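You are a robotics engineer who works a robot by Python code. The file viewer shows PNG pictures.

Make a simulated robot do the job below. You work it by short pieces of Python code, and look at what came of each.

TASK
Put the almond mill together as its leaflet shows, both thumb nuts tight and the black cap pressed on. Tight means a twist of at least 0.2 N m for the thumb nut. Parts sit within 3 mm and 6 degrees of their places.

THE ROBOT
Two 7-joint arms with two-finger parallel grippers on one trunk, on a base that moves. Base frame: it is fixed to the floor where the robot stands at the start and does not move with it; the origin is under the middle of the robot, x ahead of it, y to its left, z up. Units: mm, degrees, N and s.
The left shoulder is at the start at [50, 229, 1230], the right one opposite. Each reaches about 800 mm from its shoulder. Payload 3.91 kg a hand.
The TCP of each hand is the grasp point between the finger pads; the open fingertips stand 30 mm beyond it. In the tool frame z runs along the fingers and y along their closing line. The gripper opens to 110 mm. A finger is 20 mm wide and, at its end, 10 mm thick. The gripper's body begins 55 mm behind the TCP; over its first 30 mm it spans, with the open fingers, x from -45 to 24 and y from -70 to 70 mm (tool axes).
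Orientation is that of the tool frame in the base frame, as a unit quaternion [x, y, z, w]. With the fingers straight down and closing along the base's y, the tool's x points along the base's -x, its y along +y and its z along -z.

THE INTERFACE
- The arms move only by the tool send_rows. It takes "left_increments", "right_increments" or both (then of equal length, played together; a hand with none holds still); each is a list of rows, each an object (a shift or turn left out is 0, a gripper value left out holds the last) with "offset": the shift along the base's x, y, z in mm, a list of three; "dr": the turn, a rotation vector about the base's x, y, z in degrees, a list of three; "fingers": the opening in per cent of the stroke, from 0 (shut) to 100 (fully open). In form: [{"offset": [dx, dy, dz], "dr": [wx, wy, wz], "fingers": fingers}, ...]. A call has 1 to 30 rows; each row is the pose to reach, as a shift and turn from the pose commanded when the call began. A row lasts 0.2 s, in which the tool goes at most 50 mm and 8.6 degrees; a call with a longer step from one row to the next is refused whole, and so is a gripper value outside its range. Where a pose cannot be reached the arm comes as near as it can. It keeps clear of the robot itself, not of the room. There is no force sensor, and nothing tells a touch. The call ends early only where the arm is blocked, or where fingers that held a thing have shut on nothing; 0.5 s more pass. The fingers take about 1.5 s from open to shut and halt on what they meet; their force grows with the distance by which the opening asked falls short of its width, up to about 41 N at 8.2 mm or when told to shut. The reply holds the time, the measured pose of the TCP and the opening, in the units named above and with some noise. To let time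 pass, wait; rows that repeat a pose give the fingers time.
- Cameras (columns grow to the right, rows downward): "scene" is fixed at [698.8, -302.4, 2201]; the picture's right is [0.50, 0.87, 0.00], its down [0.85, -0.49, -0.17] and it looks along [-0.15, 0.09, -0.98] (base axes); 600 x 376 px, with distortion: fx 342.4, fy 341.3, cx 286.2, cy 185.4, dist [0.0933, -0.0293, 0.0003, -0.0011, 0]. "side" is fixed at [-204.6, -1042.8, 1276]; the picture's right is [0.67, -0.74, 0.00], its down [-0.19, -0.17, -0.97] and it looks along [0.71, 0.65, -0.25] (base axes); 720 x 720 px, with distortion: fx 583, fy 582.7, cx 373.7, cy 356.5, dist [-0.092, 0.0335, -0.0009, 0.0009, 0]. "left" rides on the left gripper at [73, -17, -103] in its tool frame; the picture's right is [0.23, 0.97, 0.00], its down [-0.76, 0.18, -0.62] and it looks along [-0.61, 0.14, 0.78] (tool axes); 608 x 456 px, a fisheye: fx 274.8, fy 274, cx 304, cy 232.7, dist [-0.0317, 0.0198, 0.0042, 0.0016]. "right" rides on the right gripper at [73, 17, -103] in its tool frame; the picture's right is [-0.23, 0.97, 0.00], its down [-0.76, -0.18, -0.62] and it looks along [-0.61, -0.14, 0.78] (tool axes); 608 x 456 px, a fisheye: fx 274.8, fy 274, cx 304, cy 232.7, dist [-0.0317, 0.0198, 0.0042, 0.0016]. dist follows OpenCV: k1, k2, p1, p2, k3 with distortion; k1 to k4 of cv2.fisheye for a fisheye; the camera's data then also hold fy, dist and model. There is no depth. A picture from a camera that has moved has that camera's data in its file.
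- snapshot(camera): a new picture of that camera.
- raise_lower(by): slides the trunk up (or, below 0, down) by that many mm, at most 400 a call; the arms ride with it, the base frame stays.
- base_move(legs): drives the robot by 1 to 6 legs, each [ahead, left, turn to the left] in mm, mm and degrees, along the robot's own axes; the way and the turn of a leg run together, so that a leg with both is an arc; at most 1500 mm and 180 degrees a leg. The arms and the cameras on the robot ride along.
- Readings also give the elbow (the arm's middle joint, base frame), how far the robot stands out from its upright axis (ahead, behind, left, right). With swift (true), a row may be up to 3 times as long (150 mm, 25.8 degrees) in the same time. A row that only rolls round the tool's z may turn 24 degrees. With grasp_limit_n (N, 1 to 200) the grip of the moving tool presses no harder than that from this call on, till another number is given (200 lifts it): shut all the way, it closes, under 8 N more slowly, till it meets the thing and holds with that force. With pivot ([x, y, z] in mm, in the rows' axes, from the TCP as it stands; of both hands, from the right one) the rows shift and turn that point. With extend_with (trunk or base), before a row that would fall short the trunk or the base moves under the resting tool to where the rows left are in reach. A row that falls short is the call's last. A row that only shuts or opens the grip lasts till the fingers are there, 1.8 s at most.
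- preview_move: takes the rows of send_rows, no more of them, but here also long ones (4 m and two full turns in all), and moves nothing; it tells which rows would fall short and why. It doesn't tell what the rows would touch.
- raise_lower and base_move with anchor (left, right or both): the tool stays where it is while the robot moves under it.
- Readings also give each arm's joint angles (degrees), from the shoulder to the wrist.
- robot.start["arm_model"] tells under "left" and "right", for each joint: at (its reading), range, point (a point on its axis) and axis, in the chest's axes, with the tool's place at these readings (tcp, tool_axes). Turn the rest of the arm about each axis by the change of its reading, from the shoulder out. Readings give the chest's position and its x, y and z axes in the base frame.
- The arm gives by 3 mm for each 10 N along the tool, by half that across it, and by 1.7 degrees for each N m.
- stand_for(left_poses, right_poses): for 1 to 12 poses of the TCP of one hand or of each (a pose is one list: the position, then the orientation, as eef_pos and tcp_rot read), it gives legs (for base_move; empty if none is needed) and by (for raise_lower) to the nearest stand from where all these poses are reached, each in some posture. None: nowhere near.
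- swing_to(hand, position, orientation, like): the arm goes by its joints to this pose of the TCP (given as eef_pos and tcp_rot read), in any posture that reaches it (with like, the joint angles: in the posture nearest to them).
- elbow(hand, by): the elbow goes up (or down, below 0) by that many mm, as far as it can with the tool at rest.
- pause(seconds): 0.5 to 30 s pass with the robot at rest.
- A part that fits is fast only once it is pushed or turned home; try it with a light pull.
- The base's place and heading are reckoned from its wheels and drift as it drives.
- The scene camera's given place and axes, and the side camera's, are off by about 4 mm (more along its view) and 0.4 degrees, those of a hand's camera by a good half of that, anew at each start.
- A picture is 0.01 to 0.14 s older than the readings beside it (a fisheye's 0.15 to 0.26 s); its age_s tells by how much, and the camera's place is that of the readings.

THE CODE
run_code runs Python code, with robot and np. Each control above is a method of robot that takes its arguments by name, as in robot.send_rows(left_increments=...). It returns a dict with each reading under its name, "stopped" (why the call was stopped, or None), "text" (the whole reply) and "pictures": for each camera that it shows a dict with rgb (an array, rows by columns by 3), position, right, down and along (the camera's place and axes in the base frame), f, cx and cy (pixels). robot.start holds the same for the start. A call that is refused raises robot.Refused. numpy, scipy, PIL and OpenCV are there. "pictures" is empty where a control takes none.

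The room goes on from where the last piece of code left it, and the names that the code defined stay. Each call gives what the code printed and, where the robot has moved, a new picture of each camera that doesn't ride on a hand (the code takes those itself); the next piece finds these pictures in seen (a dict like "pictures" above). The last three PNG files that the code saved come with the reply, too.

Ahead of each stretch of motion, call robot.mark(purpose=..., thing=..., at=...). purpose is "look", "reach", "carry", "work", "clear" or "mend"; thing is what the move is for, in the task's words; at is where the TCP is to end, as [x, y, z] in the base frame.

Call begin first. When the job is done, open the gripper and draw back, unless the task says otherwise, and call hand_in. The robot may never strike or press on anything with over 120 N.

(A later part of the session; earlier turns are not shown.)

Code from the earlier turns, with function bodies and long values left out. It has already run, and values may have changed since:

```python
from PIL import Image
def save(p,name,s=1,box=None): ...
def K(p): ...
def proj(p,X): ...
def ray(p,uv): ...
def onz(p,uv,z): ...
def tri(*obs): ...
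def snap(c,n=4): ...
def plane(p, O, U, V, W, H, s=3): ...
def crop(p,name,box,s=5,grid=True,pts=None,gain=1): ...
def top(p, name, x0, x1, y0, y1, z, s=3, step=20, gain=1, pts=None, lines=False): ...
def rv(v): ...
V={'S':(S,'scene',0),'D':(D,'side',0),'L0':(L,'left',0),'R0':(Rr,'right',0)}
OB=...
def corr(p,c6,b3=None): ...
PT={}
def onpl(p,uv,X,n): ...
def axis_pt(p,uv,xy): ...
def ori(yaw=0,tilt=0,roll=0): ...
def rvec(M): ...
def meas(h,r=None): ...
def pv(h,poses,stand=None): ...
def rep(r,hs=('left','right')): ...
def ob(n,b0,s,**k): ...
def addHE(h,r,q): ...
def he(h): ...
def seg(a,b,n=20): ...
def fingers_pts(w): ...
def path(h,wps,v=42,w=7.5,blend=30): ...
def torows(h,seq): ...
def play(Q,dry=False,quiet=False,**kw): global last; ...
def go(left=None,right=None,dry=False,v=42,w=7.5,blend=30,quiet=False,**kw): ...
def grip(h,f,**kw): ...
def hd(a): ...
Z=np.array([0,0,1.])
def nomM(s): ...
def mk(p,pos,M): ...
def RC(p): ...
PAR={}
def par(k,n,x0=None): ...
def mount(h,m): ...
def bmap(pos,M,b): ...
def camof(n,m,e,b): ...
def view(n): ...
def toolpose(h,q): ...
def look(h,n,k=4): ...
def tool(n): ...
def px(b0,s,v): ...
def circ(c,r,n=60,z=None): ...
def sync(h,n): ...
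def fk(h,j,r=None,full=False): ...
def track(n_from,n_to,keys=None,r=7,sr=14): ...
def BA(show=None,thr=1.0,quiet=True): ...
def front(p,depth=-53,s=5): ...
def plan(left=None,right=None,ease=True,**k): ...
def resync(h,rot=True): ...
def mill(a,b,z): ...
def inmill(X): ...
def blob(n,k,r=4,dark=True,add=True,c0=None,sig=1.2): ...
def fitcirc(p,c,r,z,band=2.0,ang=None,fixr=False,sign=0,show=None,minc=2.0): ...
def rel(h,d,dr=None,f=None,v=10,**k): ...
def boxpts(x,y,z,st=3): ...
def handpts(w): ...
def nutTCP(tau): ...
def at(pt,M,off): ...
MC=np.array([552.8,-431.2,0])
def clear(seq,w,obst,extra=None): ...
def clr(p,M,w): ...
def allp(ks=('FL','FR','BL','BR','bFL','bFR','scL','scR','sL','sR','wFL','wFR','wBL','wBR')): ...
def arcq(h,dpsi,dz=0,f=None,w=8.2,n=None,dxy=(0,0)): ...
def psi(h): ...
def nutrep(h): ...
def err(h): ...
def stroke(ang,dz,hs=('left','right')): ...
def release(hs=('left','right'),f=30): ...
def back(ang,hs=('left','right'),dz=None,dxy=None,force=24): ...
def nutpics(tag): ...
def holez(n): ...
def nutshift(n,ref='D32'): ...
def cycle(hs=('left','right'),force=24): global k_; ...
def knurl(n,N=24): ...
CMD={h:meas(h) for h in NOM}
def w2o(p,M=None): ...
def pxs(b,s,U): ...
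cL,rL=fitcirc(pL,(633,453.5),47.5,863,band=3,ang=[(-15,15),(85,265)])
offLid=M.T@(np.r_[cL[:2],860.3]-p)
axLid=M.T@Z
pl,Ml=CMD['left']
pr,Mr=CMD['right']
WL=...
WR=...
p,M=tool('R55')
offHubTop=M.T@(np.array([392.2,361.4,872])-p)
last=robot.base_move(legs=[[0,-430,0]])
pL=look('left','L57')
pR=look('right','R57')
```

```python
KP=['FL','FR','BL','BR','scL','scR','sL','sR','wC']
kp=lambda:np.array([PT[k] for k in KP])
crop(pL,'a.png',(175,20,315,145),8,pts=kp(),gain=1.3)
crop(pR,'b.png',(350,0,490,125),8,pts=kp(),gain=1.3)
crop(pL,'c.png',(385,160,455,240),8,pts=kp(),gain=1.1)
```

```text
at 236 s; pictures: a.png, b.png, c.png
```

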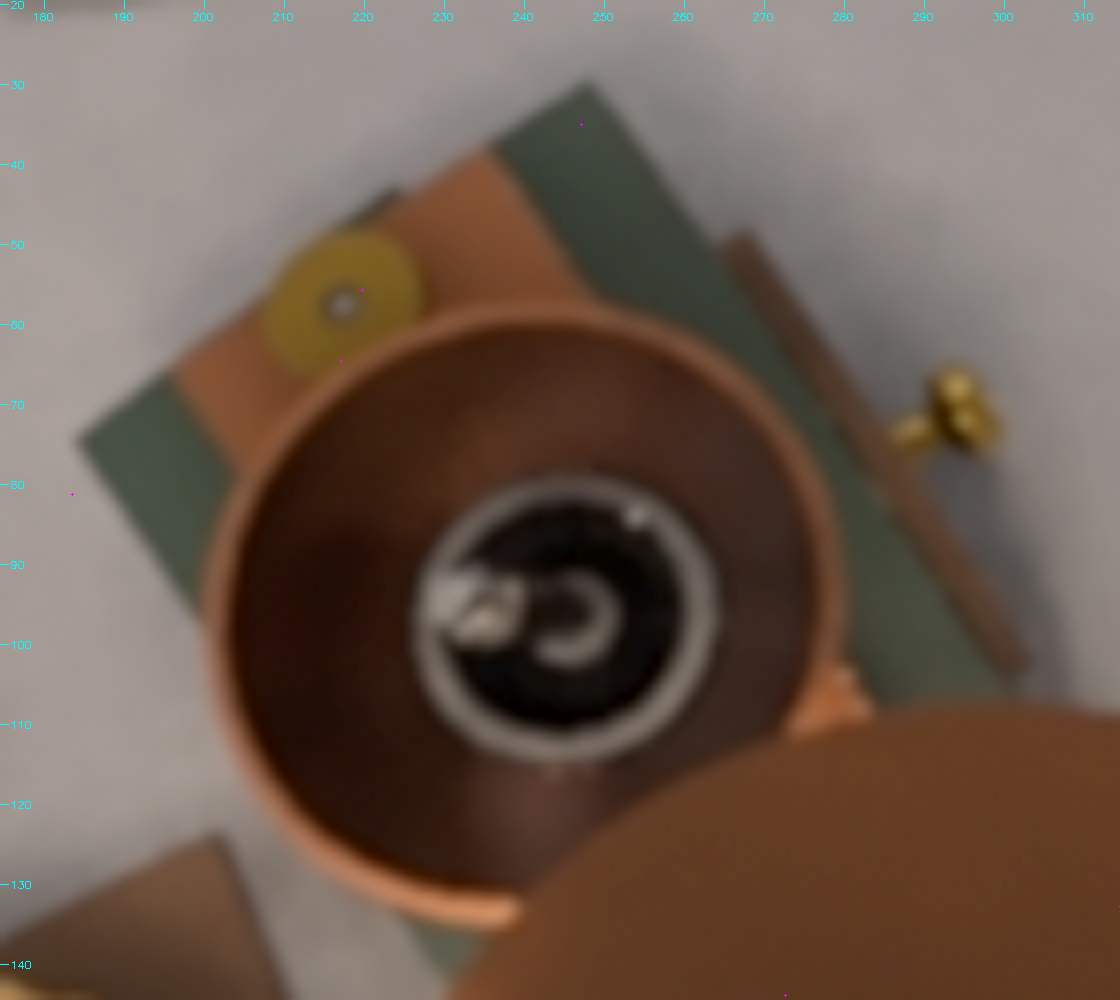

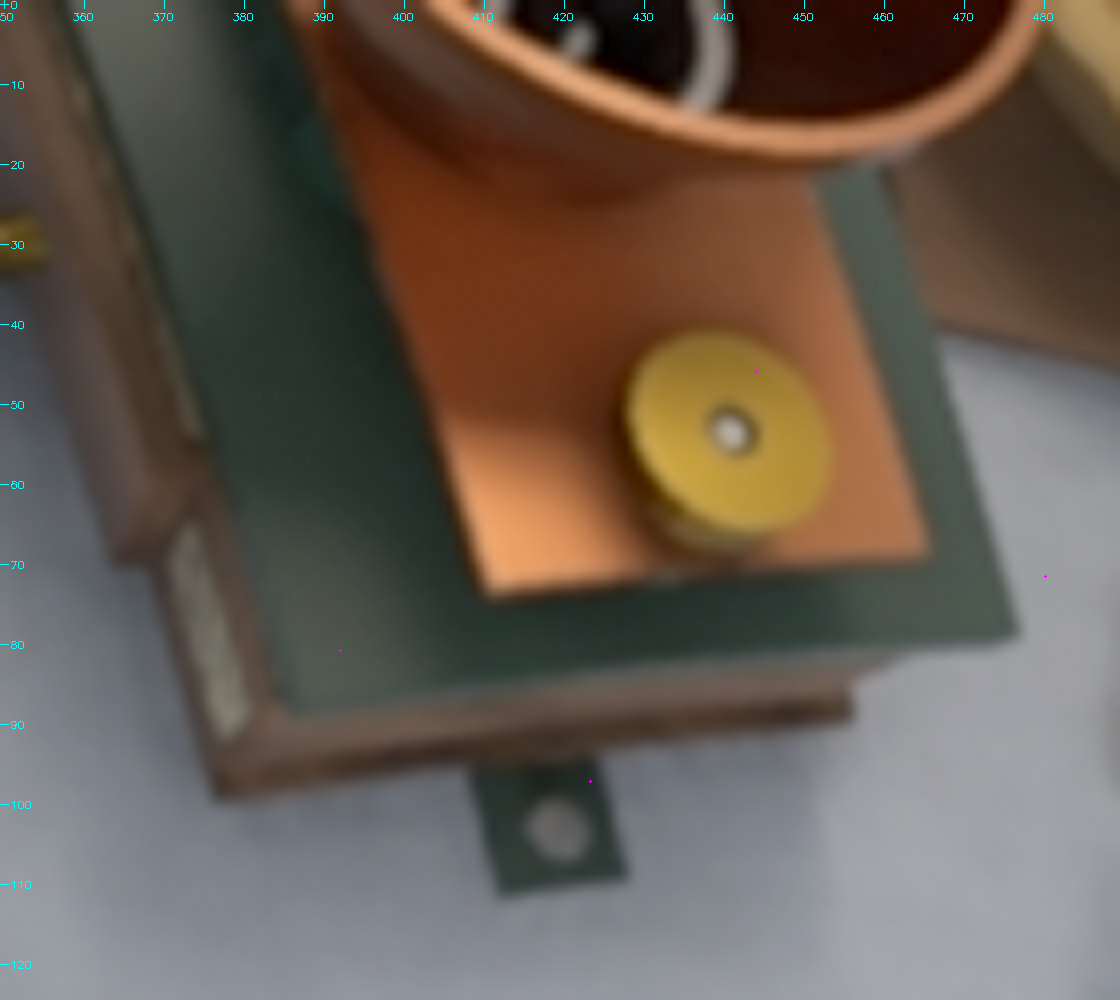

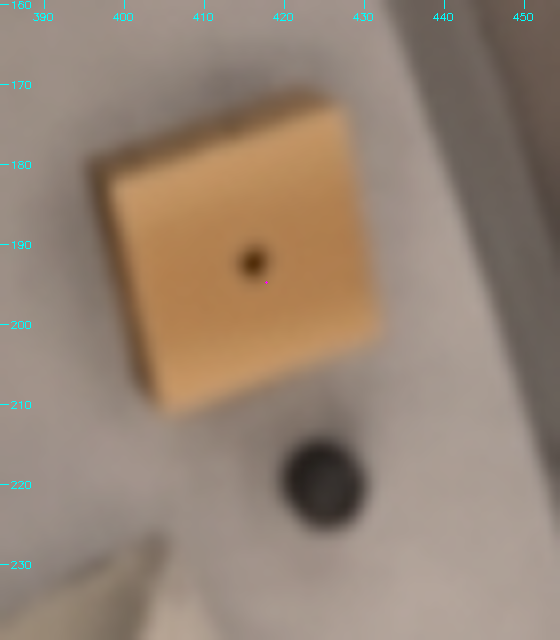

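```python
ob('L57',(175,20),8,FR=(589,77),BR=(74,441),sR=(343,305))
ob('L57',(385,160),8,wC=(253,262))
ob('R57',(350,0),8,FR=(288,720),BR=(1023,639),sR=(731,432),scR=(558,828))
BA(['FR','BR','sR','scR','wC'])
pL=view('L57');pR=view('R57')
print(tool('L57')[0],tool('R57')[0])
fitcirc(pL,MC[:2],43.3,1001.3,band=2,ang=[(0,20),(160,360)],sign=1)
fitcirc(pR,MC[:2],43.3,1001.3,band=2,ang=[(190,320)],sign=1)
for n in('L55','L56','L57'):
    p,M=tool(n);c=p+M@offLid
    a,_=fitcirc(view(n),c,47.8,c[2]+2.7,band=2,ang=[(85+(n!='L55')*45,265+(n!='L55')*45),(-15+(n!='L55')*45,15+(n!='L55')*45)])
    b,_=fitcirc(view(n),c,5.2,c[2]+19.2,band=1,sign=-1,minc=.5)
    print(n,(M.T@(a-p)).round(2),(M.T@(b-p)).round(2),(a-c).round(2),(b-c).round(2),(M@axLid).round(3))
```

```text
cost 331.2
D rms 0.29 {'wFR': [-1.3, 0.4]}
L0 rms 0.56 {'FL': [-2.4, 1.4], 'sR': [-1.5, 0.6]}
L26 rms 0.54 {'FL': [-0.6, 1.5]}
R57 rms 0.90 {'FR': [1.7, -1.7]}
b0 [-0.78 -3.4  -0.45] [0.67 0.61 0.08]
b2 [ 5.57 -4.47  0.53] [1.13 0.86 0.15]
b3 [4.41 7.37 1.1 ] [0.64 0.64 0.14]
fg [-0.75  0.81 -0.88] [0.11 0.16 0.56]
mleft [-1.96  1.28  2.5  -0.25 -0.02  0.22] [0.35 0.24 0.63 0.06 0.08 0.07]
mright [-2.83  2.42  7.01 -0.18 -0.04 -0.06] [0.34 0.23 0.6  0.06 0.09 0.06]
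mscene [ 0.45  1.   -1.79 -0.19  0.18 -0.15] [3.38 3.47 2.51 0.15 0.14 0.13]
mside [-1.9   3.09  1.81 -0.09 -0.03 -0.1 ] [2.23 2.44 1.48 0.14 0.12 0.09]
FR [ 496.5 -517.1  924.6] [0.3 0.2 0.5]
BR [ 607.8 -520.   924.7] [0.3 0.3 0.6]
sR [ 550.8 -496.7  959.9] [0.3 0.3 0.6]
scR [ 549.7 -533.4  864.8] [0.4 0.4 0.9]
wC [ 398.  -144.1  881.4] [0.5 0.4 1.1]
[ 535.72933079 -343.95311294 1204.48088954] [ 396.6098048  -596.85112165 1090.50838997]
circle [ 552.28 -430.45] r 43.02 z 1001.3 n 55 / 55 mad 0.10
circle [ 552.43 -431.01] r 42.92 z 1001.3 n 25 / 33 mad 0.07
circle [633.81 453.17] r 47.84 z 863.0 n 52 / 53 mad 0.08
circle [633.79 452.86] r 5.52 z 879.5 n 49 / 90 mad 0.10
L55 [-5.49  0.07 35.37] [-2.   -0.21 19.24] [-0.04 -0.01  2.7 ] [-0.06 -0.31 19.2 ] [0. 0. 1.]
circle [542.53  83.95] r 47.74 z 1168.5 n 51 / 53 mad 0.07
circle [542.26  83.87] r 5.82 z 1185.0 n 90 / 90 mad 0.01
L56 [-5.7  -0.05 35.32] [-2.03  0.12 19.24] [0.21 0.02 2.7 ] [-0.07 -0.05 19.2 ] [-0.002 -0.002  1.   ]
circle [ 534.42 -344.97] r 47.81 z 1168.7 n 53 / 53 mad 0.10
circle [ 534.19 -345.34] r 5.74 z 1185.2 n 56 / 90 mad 0.01
L57 [-5.82  0.03 35.3 ] [-1.98  0.01 19.25] [0.24 0.16 2.7 ] [ 0.02 -0.21 19.2 ] [ 0.001 -0.005  1.   ]
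at 236 s; pictures: none, as the robot has not moved
```

```python
ims=[];ims2=[]
for n in('L57','L51','L50','R50','L49','R49'):
    p=view(n);print(n,p['position'].round(0),proj(p,[[552.5,-431.2,1047]]).round(1))
    ims.append(top(p,None,537,567,-446,-416,1047,s=12,step=5,gain=1.2,lines=True))
    ims2.append(top(p,None,537,567,-446,-416,1035,s=12,step=5,gain=1.2,lines=True))
Image.fromarray(np.vstack([np.hstack(ims[:3]),np.hstack(ims[3:])])).save('a.png')
Image.fromarray(np.vstack([np.hstack(ims2[:3]),np.hstack(ims2[3:])])).save('b.png')
crop(view('D53'),'c.png',(385,330,435,380),18,pts=np.array([[552.5,-431.2,z] for z in(1001.3,1022.5,1035,1047)]))
```

```text
L57 [ 513. -390. 1317.] [[230.3  94.2]]
L51 [ 411. -344. 1318.] [[198.3 165.4]]
L50 [ 566. -378. 1103.] [[228.3 -16.9]]
R50 [ 566. -506. 1099.] [[97.6 66.4]]
L49 [ 564. -378. 1105.] [[196.1  -2.7]]
R49 [ 566. -509. 1098.] [[78.5 89. ]]
at 236 s; pictures: a.png, b.png, c.png
```

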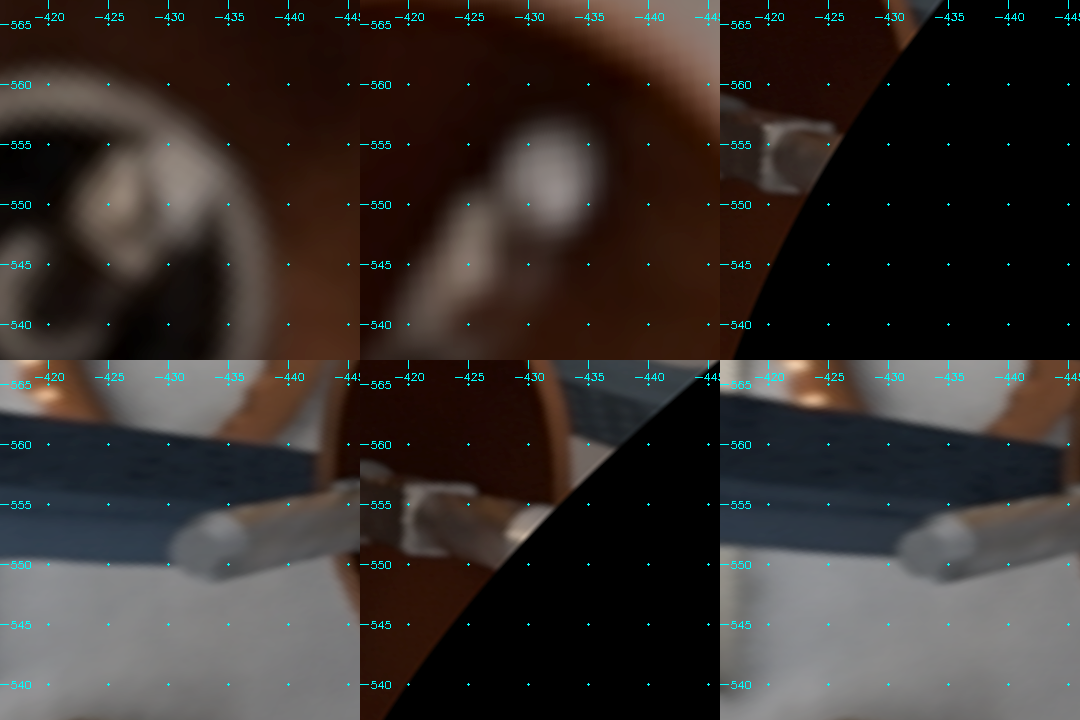

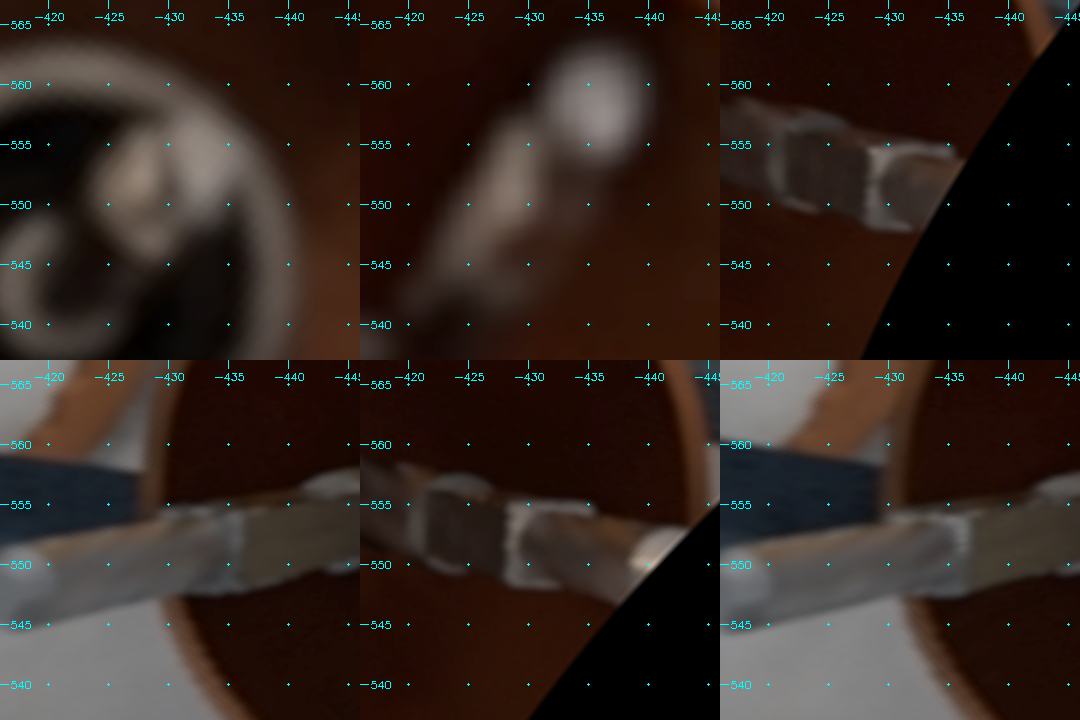

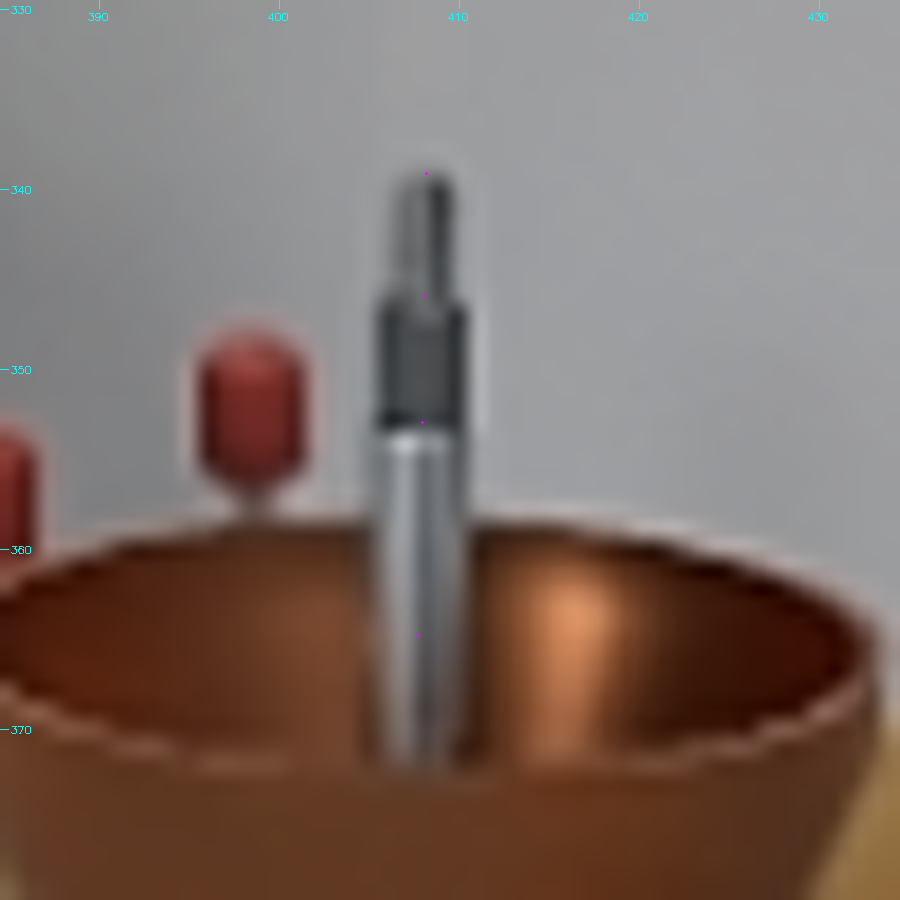

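```python
TIP=np.array([551.8,-431.7,1046.])
Ml2=ori(45,-12)
# keep the lid's axis vertical
a=Ml2@axLid;Ml2=rv(np.degrees(np.cross(a,Z)))@Ml2;print(Ml2@axLid)
offLid=np.array([-6.3,0.03,38.0])
t1=w2o(at(TIP+[0,0,40],Ml2,offLid),Ml2);t2=w2o(at(TIP+[0,0,5],Ml2,offLid),Ml2)
Mcr2=ori(-92.3,-22)
r1=w2o(np.array([540,-625,1095.]),Mcr2)
robot.mark(purpose='carry',thing='lid',at=w2o(at([552.3,-431.2,1000],Ml2,offLid)).round().tolist())
WL=[(t1[0],t1[1],None,35),(t2[0],t2[1],None,18)];WR=[(r1[0],r1[1],None,30)]
go(left=WL,right=WR,dry=True)
go(left=WL,right=WR)
pL=look('left','L58');V['D58']=(snap('side',8),'side',0)
crop(pL,'a.png',(180,60,420,300),5,pts=kp(),gain=1.3)
crop(pL,'b.png',(280,180,322,222),20,gain=1.3)
crop(view('D58'),'c.png',(372,310,444,380),14,pts=np.array([[551.8,-431.7,z] for z in(1001.3,1022.5,1035,1046,1051,1070)]))
```

```text
[-0. -0.  1.]
9 rows: every row is in reach
t 237.7 stopped: None base [63.2, -316.4, -2.2] chest [63.4, -319.0, 1227.2]
  left [ 546.8 -437.4 1090.6] err [-1.8  0.4  1.1] [-0.3  -0.18 -0.04] w 22.6 j [103.6, -5.4, -104.3, 57.0, -58.2, 81.2, -75.6]
  right [ 532.5 -631.3 1095.7] err [0.8 0.8 0.7] [-0.07 -0.06 -0.08] w 19.4 j [98.2, 62.3, -93.4, 91.8, -67.1, 82.6, -59.9]
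L58 tool [ 547.87 -436.88 1088.83] err [-0.73  0.91 -0.65] [-0.31 -0.13 -0.06] vs reading [ 1.07  0.52 -1.77 -0.01  0.05 -0.03]
at 238 s; pictures: scene, side, a.png, b.png, c.png
```

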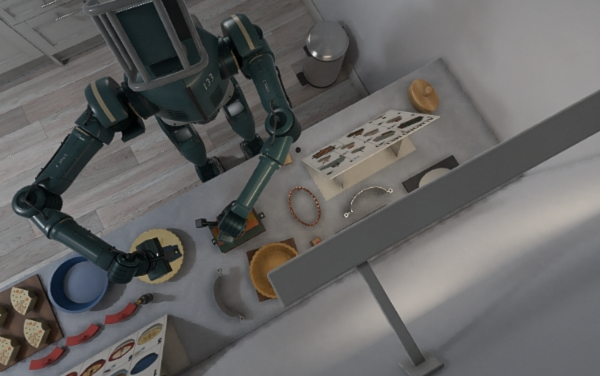

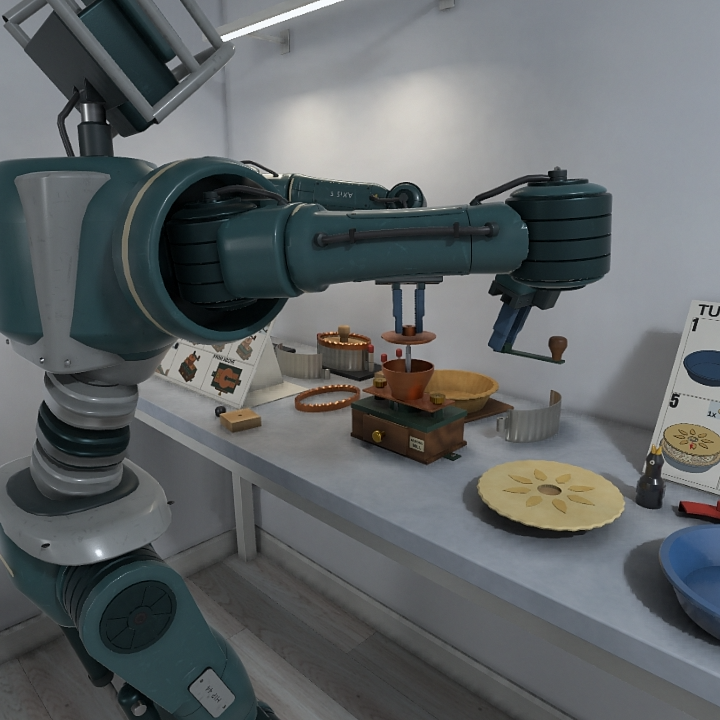

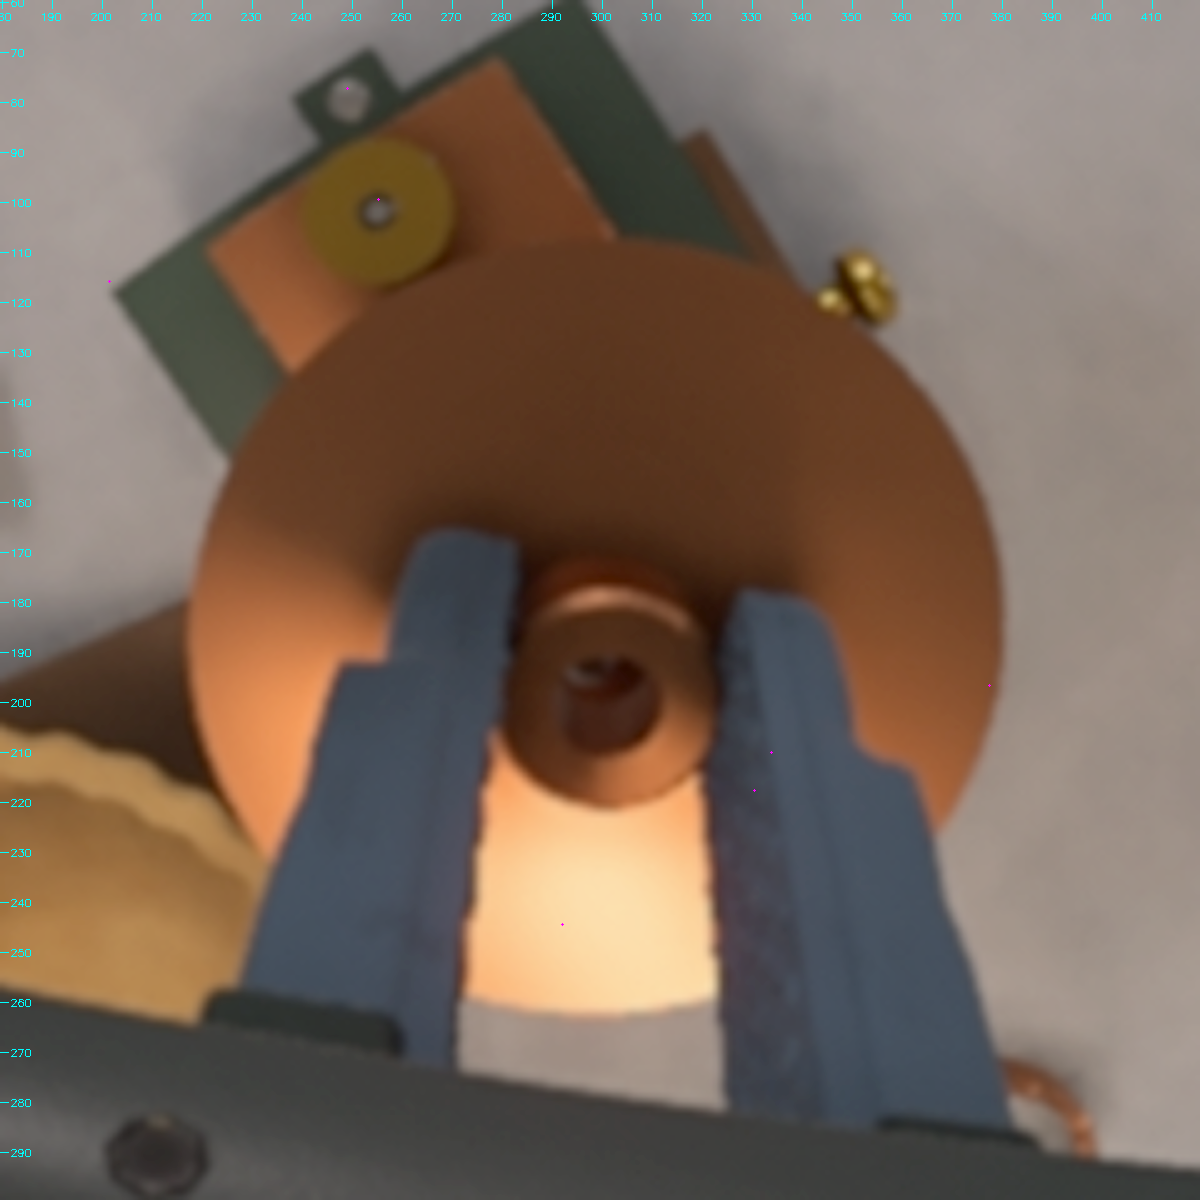

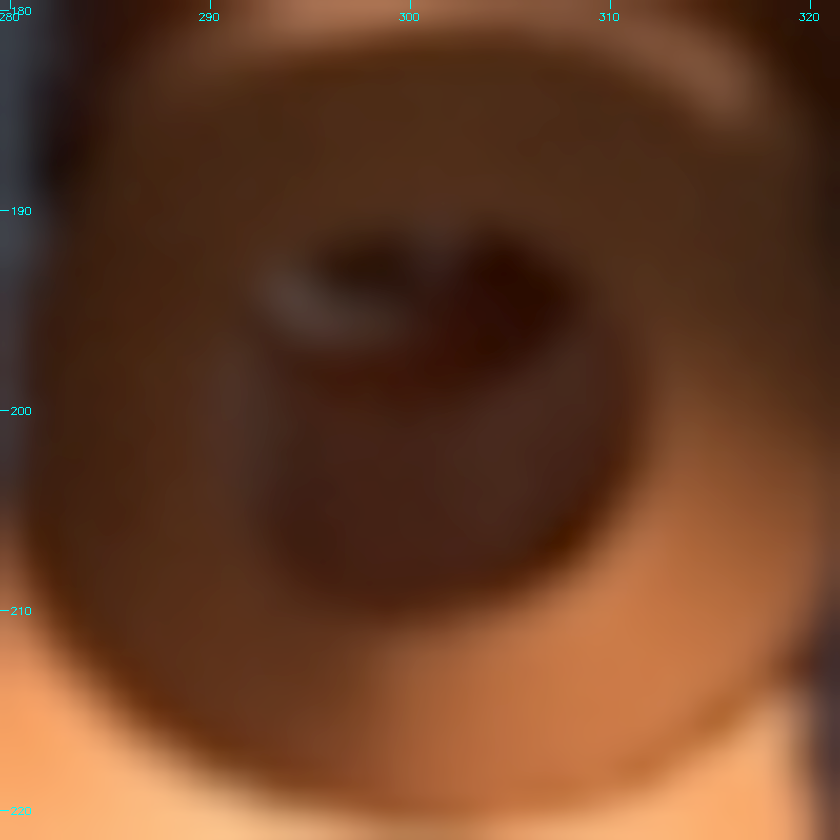

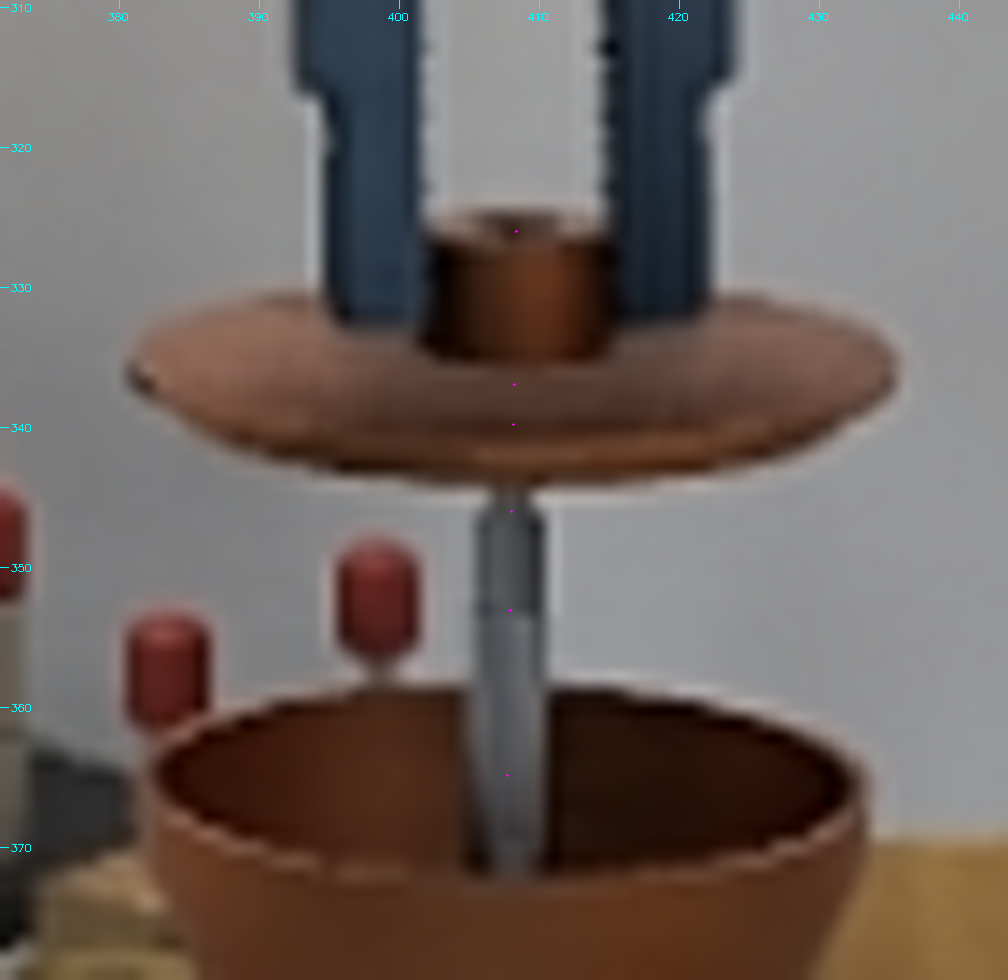

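```python
ob('L58',(180,60),5,BR=(109,293),sR=(377,211),scR=(348,99))
BA()
pL=view('L58');p,M=tool('L58');print('lid bottom',(p+M@offLid).round(2),(M@axLid).round(4),PAR['eL58'].round(2))
def sq(c,z,w,a=-2.5,n=8):
    C=np.array([[1,1],[-1,1],[-1,-1],[1,-1],[1,1]])*w/2;P=np.vstack([np.linspace(C[i],C[i+1],n,endpoint=False) for i in range(4)])
    return np.c_[P,np.zeros(len(P))]@rv([0,0,a]).T+[c[0],c[1],z]
pts=np.vstack([circ(TIP,3)[::3],sq(TIP,1034.5,6.8,n=5)])
crop(pL,'b.png',(280,175,322,217),20,gain=1.6,pts=pts)
crop(pL,'a.png',(180,40,420,200),5,pts=kp(),gain=1.3)
```

```text
cost 338.5
D rms 0.29 {'wFR': [-1.3, 0.4]}
L0 rms 0.56 {'FL': [-2.4, 1.4], 'sR': [-1.5, 0.6]}
L26 rms 0.54 {'FL': [-0.5, 1.5]}
R57 rms 0.95 {'FR': [1.9, -1.8]}
b0 [-0.75 -3.44 -0.45] [0.66 0.61 0.08]
b2 [ 5.47 -4.59  0.52] [1.13 0.86 0.15]
b3 [4.01 6.7  1.05] [0.52 0.51 0.14]
fg [-0.75  0.84 -0.78] [0.11 0.16 0.55]
mleft [-1.93  1.26  2.55 -0.26 -0.02  0.21] [0.35 0.24 0.62 0.06 0.08 0.07]
mright [-2.81  2.4   6.99 -0.18 -0.02 -0.07] [0.34 0.23 0.6  0.06 0.09 0.06]
mscene [ 0.45  0.99 -1.72 -0.18  0.18 -0.16] [3.38 3.46 2.51 0.15 0.14 0.13]
mside [-1.89  3.07  1.8  -0.1  -0.03 -0.1 ] [2.23 2.44 1.48 0.14 0.12 0.09]
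lid bottom [ 549.77 -432.49 1051.54] [-0.0022  0.0062  1.    ] [ 0.09 -0.25 -0.59 -0.06  0.06 -0.02]
at 238 s; pictures: b.png, a.png
```

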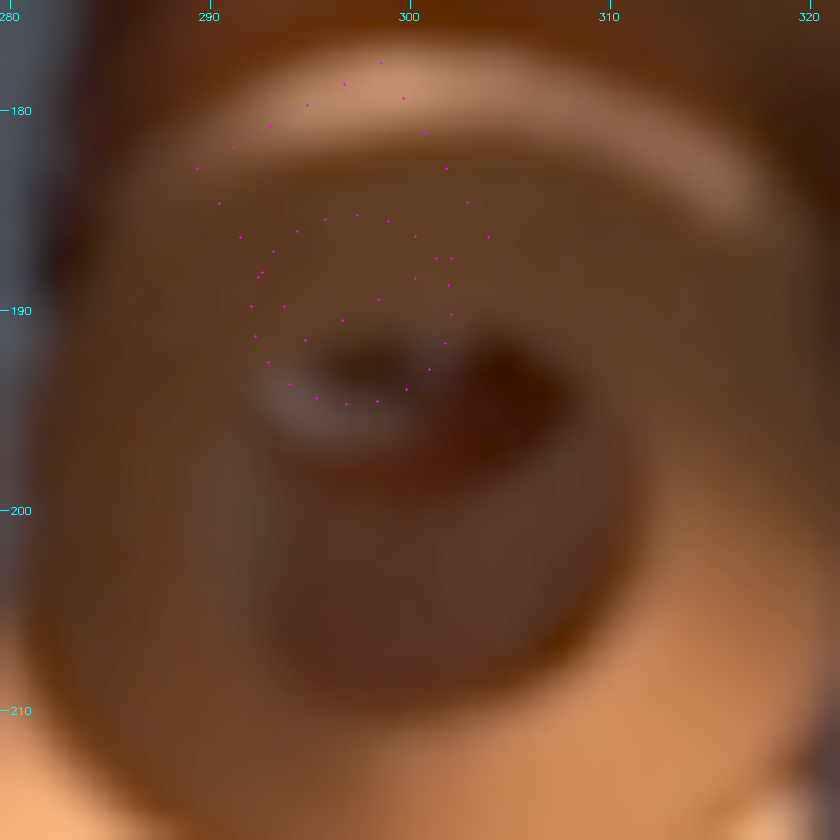

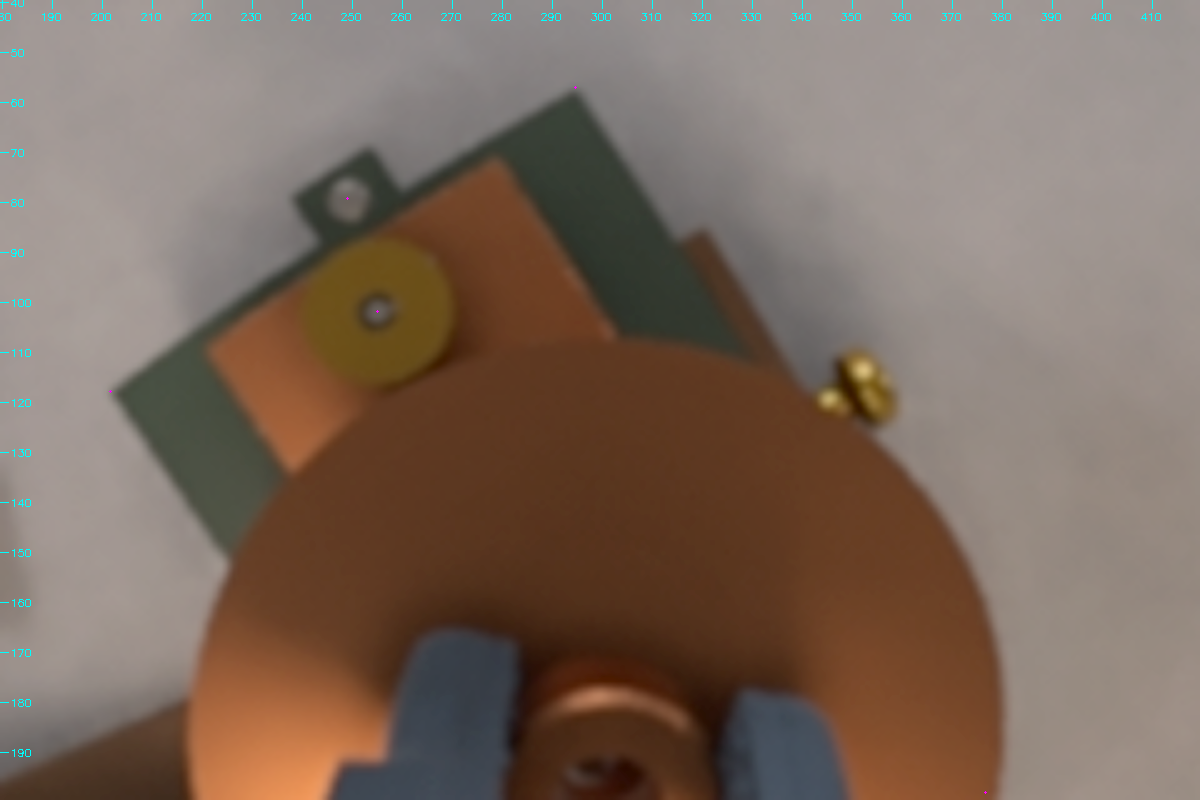

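```python
pl,Ml=CMD['left'];Mn=rv([.3,.13,0])@Ml
go(left=[(pl+[2.2,1.1,-1],Mn,None,6),(pl+[2.2,1.1,-14.5],Mn,None,6)],blend=1)
pL=look('left','L59');V['D59']=(snap('side',8),'side',0)
crop(pL,'a.png',(180,40,420,240),5,pts=kp(),gain=1.3)
crop(pL,'b.png',(280,180,322,222),20,gain=1.6)
crop(view('D59'),'c.png',(372,310,444,380),14,pts=np.array([[551.8,-431.7,z] for z in(1001.3,1022.5,1035,1046,1056)]))
```

```text
t 239.0 stopped: None base [63.2, -316.4, -2.2] chest [63.5, -319.1, 1227.2]
  left [ 549.7 -436.7 1075.3] err [-1.1 -0.   0.3] [-0.07 -0.11 -0.13] w 22.6 j [102.1, -6.1, -105.2, 56.0, -58.9, 80.8, -76.1]
L59 tool [ 549.42 -438.28 1074.81] err [-1.38 -1.59 -0.16] [-0.03  0.03 -0.1 ] vs reading [-0.28 -1.58 -0.49  0.04  0.14  0.03]
at 239 s; pictures: scene, side, a.png, b.png, c.png
```

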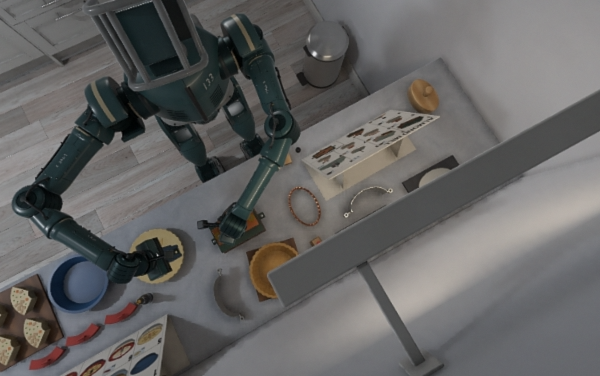

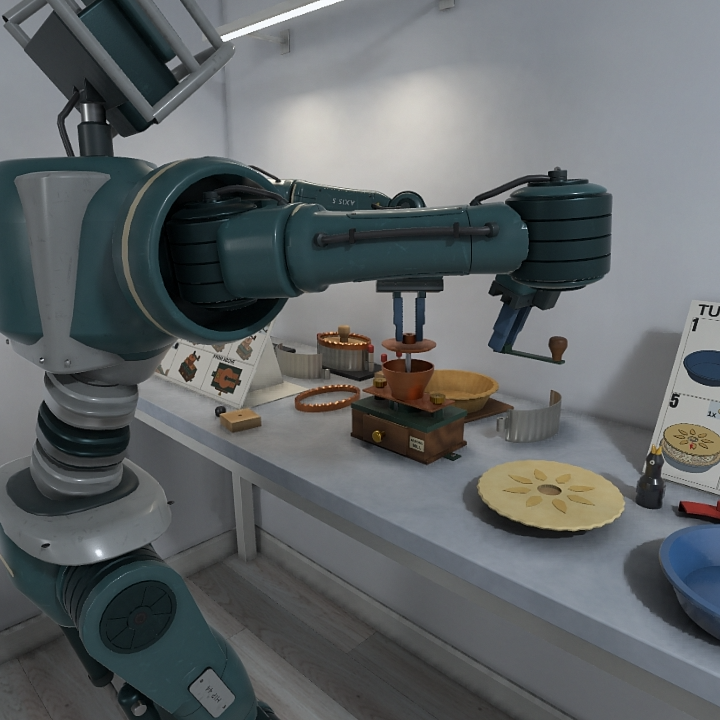

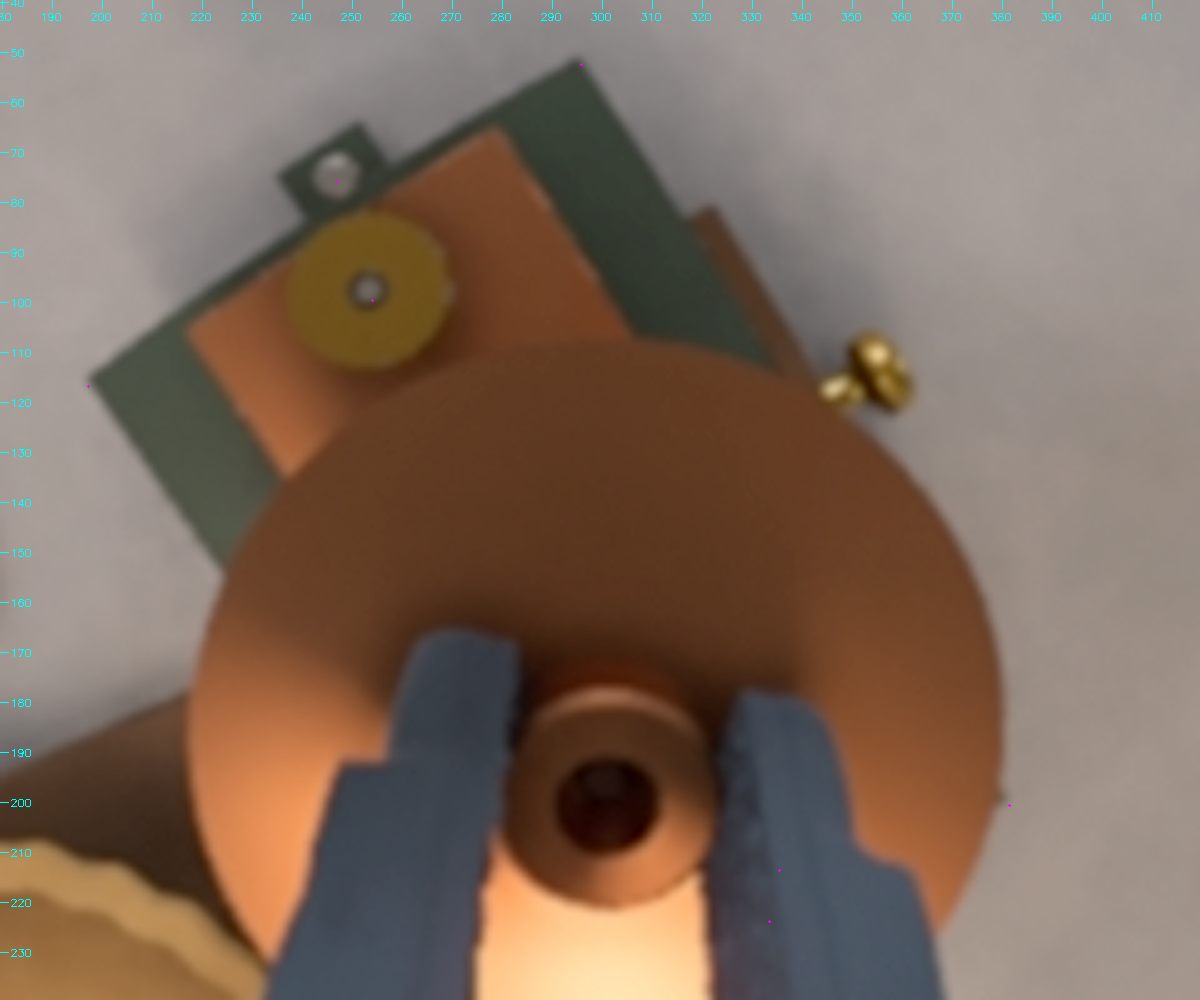

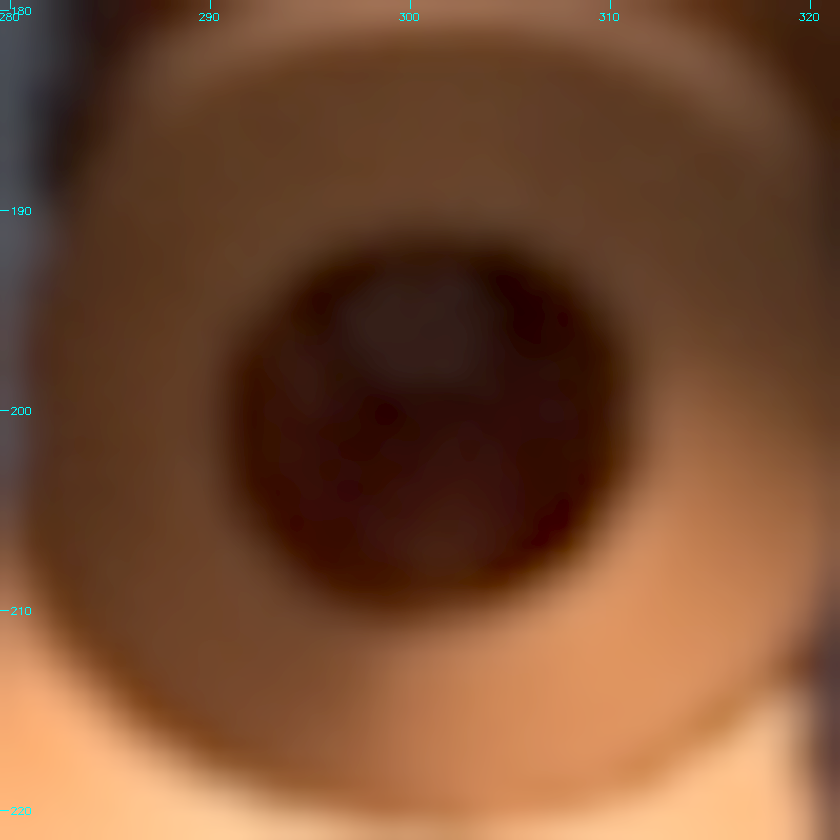

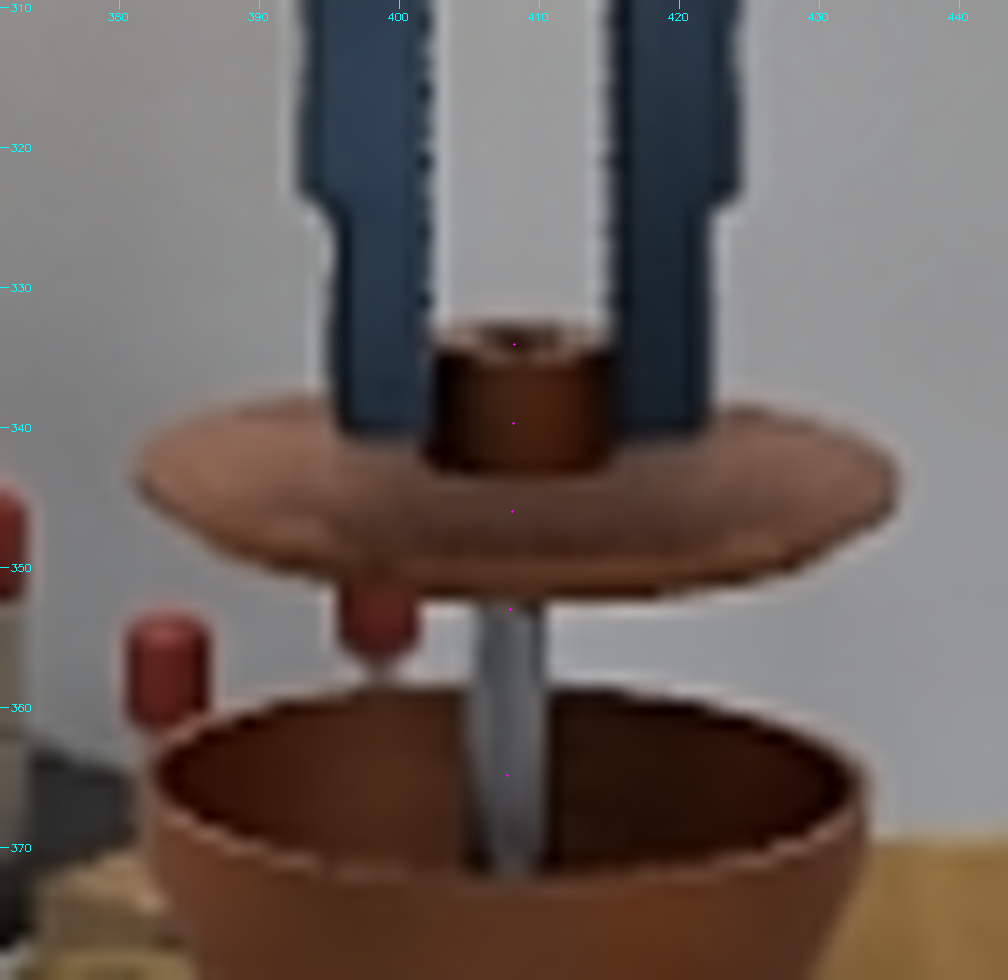

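```python
ob('L58',(180,40),5,FR=(577,87))
ob('L59',(180,40),5,FR=(581,56),BR=(86,378),sR=(368,290),scR=(337,174))
OB['R57'].pop('FR',None)
import io,contextlib
def BAq(*a):
    with contextlib.redirect_stdout(io.StringIO()) as f: BA(*a)
    print('\n'.join(l for l in f.getvalue().split('\n') if not l.startswith(('m','fg','b0','b2','D rms','L0 ','L26 '))))
BAq()
for n in('L58','L59'):
    p,M=tool(n);print('lid bottom',(p+M@offLid).round(2),(M@axLid).round(4),PAR['e'+n].round(2))
pL=view('L59');print(onz(pL,(300.4,194.6),1046),onz(pL,(301,200.6),(p+M@offLid)[2]+19.2))
c=p+M@offLid
crop(pL,'b.png',(285,185,317,217),25,gain=2.6,pts=np.vstack([circ([c[0],c[1],1046],2.4)[::3],circ(c+[0,0,19.2],5.4)[::2]]))
```

```text
cost 329.2
b3 [3.84 6.72 1.1 ] [0.45 0.44 0.13]

lid bottom [ 549.7  -432.52 1051.5 ] [-0.0024  0.0064  1.    ] [ 0.18 -0.28 -0.63 -0.07  0.05 -0.02]
lid bottom [ 552.4  -431.2  1036.61] [ 0.0008 -0.0053  1.    ] [ 0.12 -0.17 -0.21  0.07  0.02  0.03]
[ 552.12643084 -431.47368307 1046.        ] [ 552.1706694  -431.63345875 1055.80946897]
at 239 s; pictures: b.png
```

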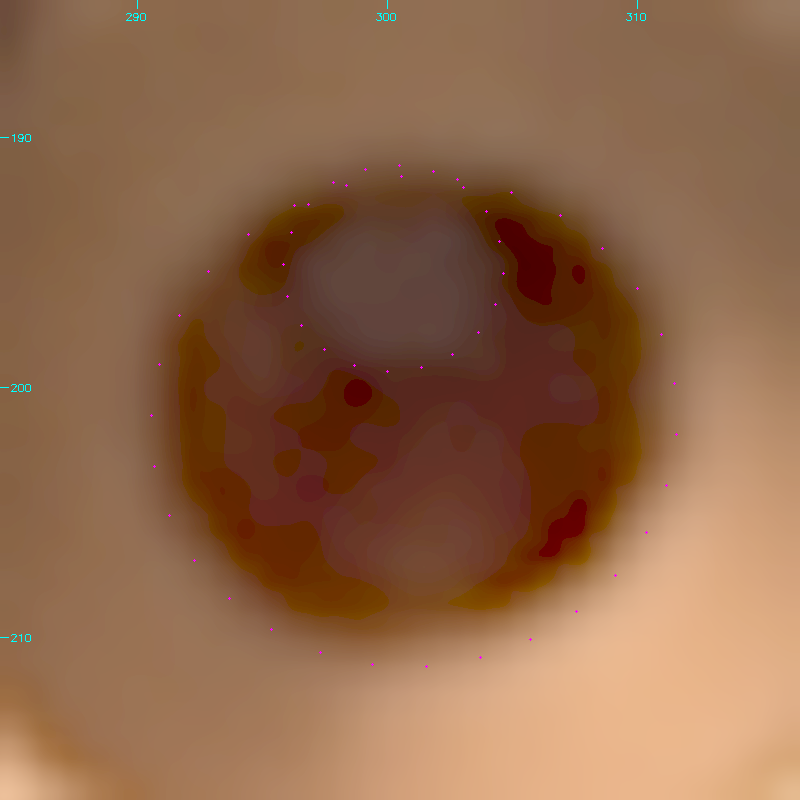

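```python
pl,Ml=CMD['left'];Mn=rv([-.25,0,0])@Ml
go(left=[(pl+[-.1,0,-8],Mn,None,5)])
e=err('left')
if e[2]<1.8:
    go(left=[(pl+[-.1,0,-21],Mn,None,6)])
pL=look('left','L60');V['D60']=(snap('side',8),'side',0)
crop(pL,'a.png',(180,30,420,240),5,pts=kp(),gain=1.3)
crop(pL,'b.png',(280,180,322,222),20,gain=1.6)
crop(view('D60'),'c.png',(372,320,444,390),14,pts=np.array([[552.1,-431.5,z] for z in(1001.3,1022.5,1035,1046)]))
```

```text
t 240.2 stopped: None base [63.2, -316.4, -2.2] chest [63.5, -319.1, 1227.2]
  left [ 549.2 -435.6 1067.2] err [-1.5  1.1  0.2] [-0.16  0.14 -0.08] w 22.6 j [101.3, -5.8, -105.3, 56.4, -59.2, 79.9, -76.2]
t 241.3 stopped: None base [63.2, -316.4, -2.2] chest [63.3, -319.5, 1229.3]
  left [ 548.6 -437.4 1053.8] err [-2.1 -0.7 -0.2] [-0.16  0.14 -0.08] w 22.6 j [100.6, -6.2, -107.2, 56.4, -58.6, 78.1, -76.7]
L60 tool [ 548.75 -437.35 1053.53] err [-1.96 -0.66 -0.44] [-0.05  0.24 -0.03] vs reading [ 0.15  0.05 -0.27  0.11  0.1   0.05]
at 241 s; pictures: scene, side, a.png, b.png, c.png
```

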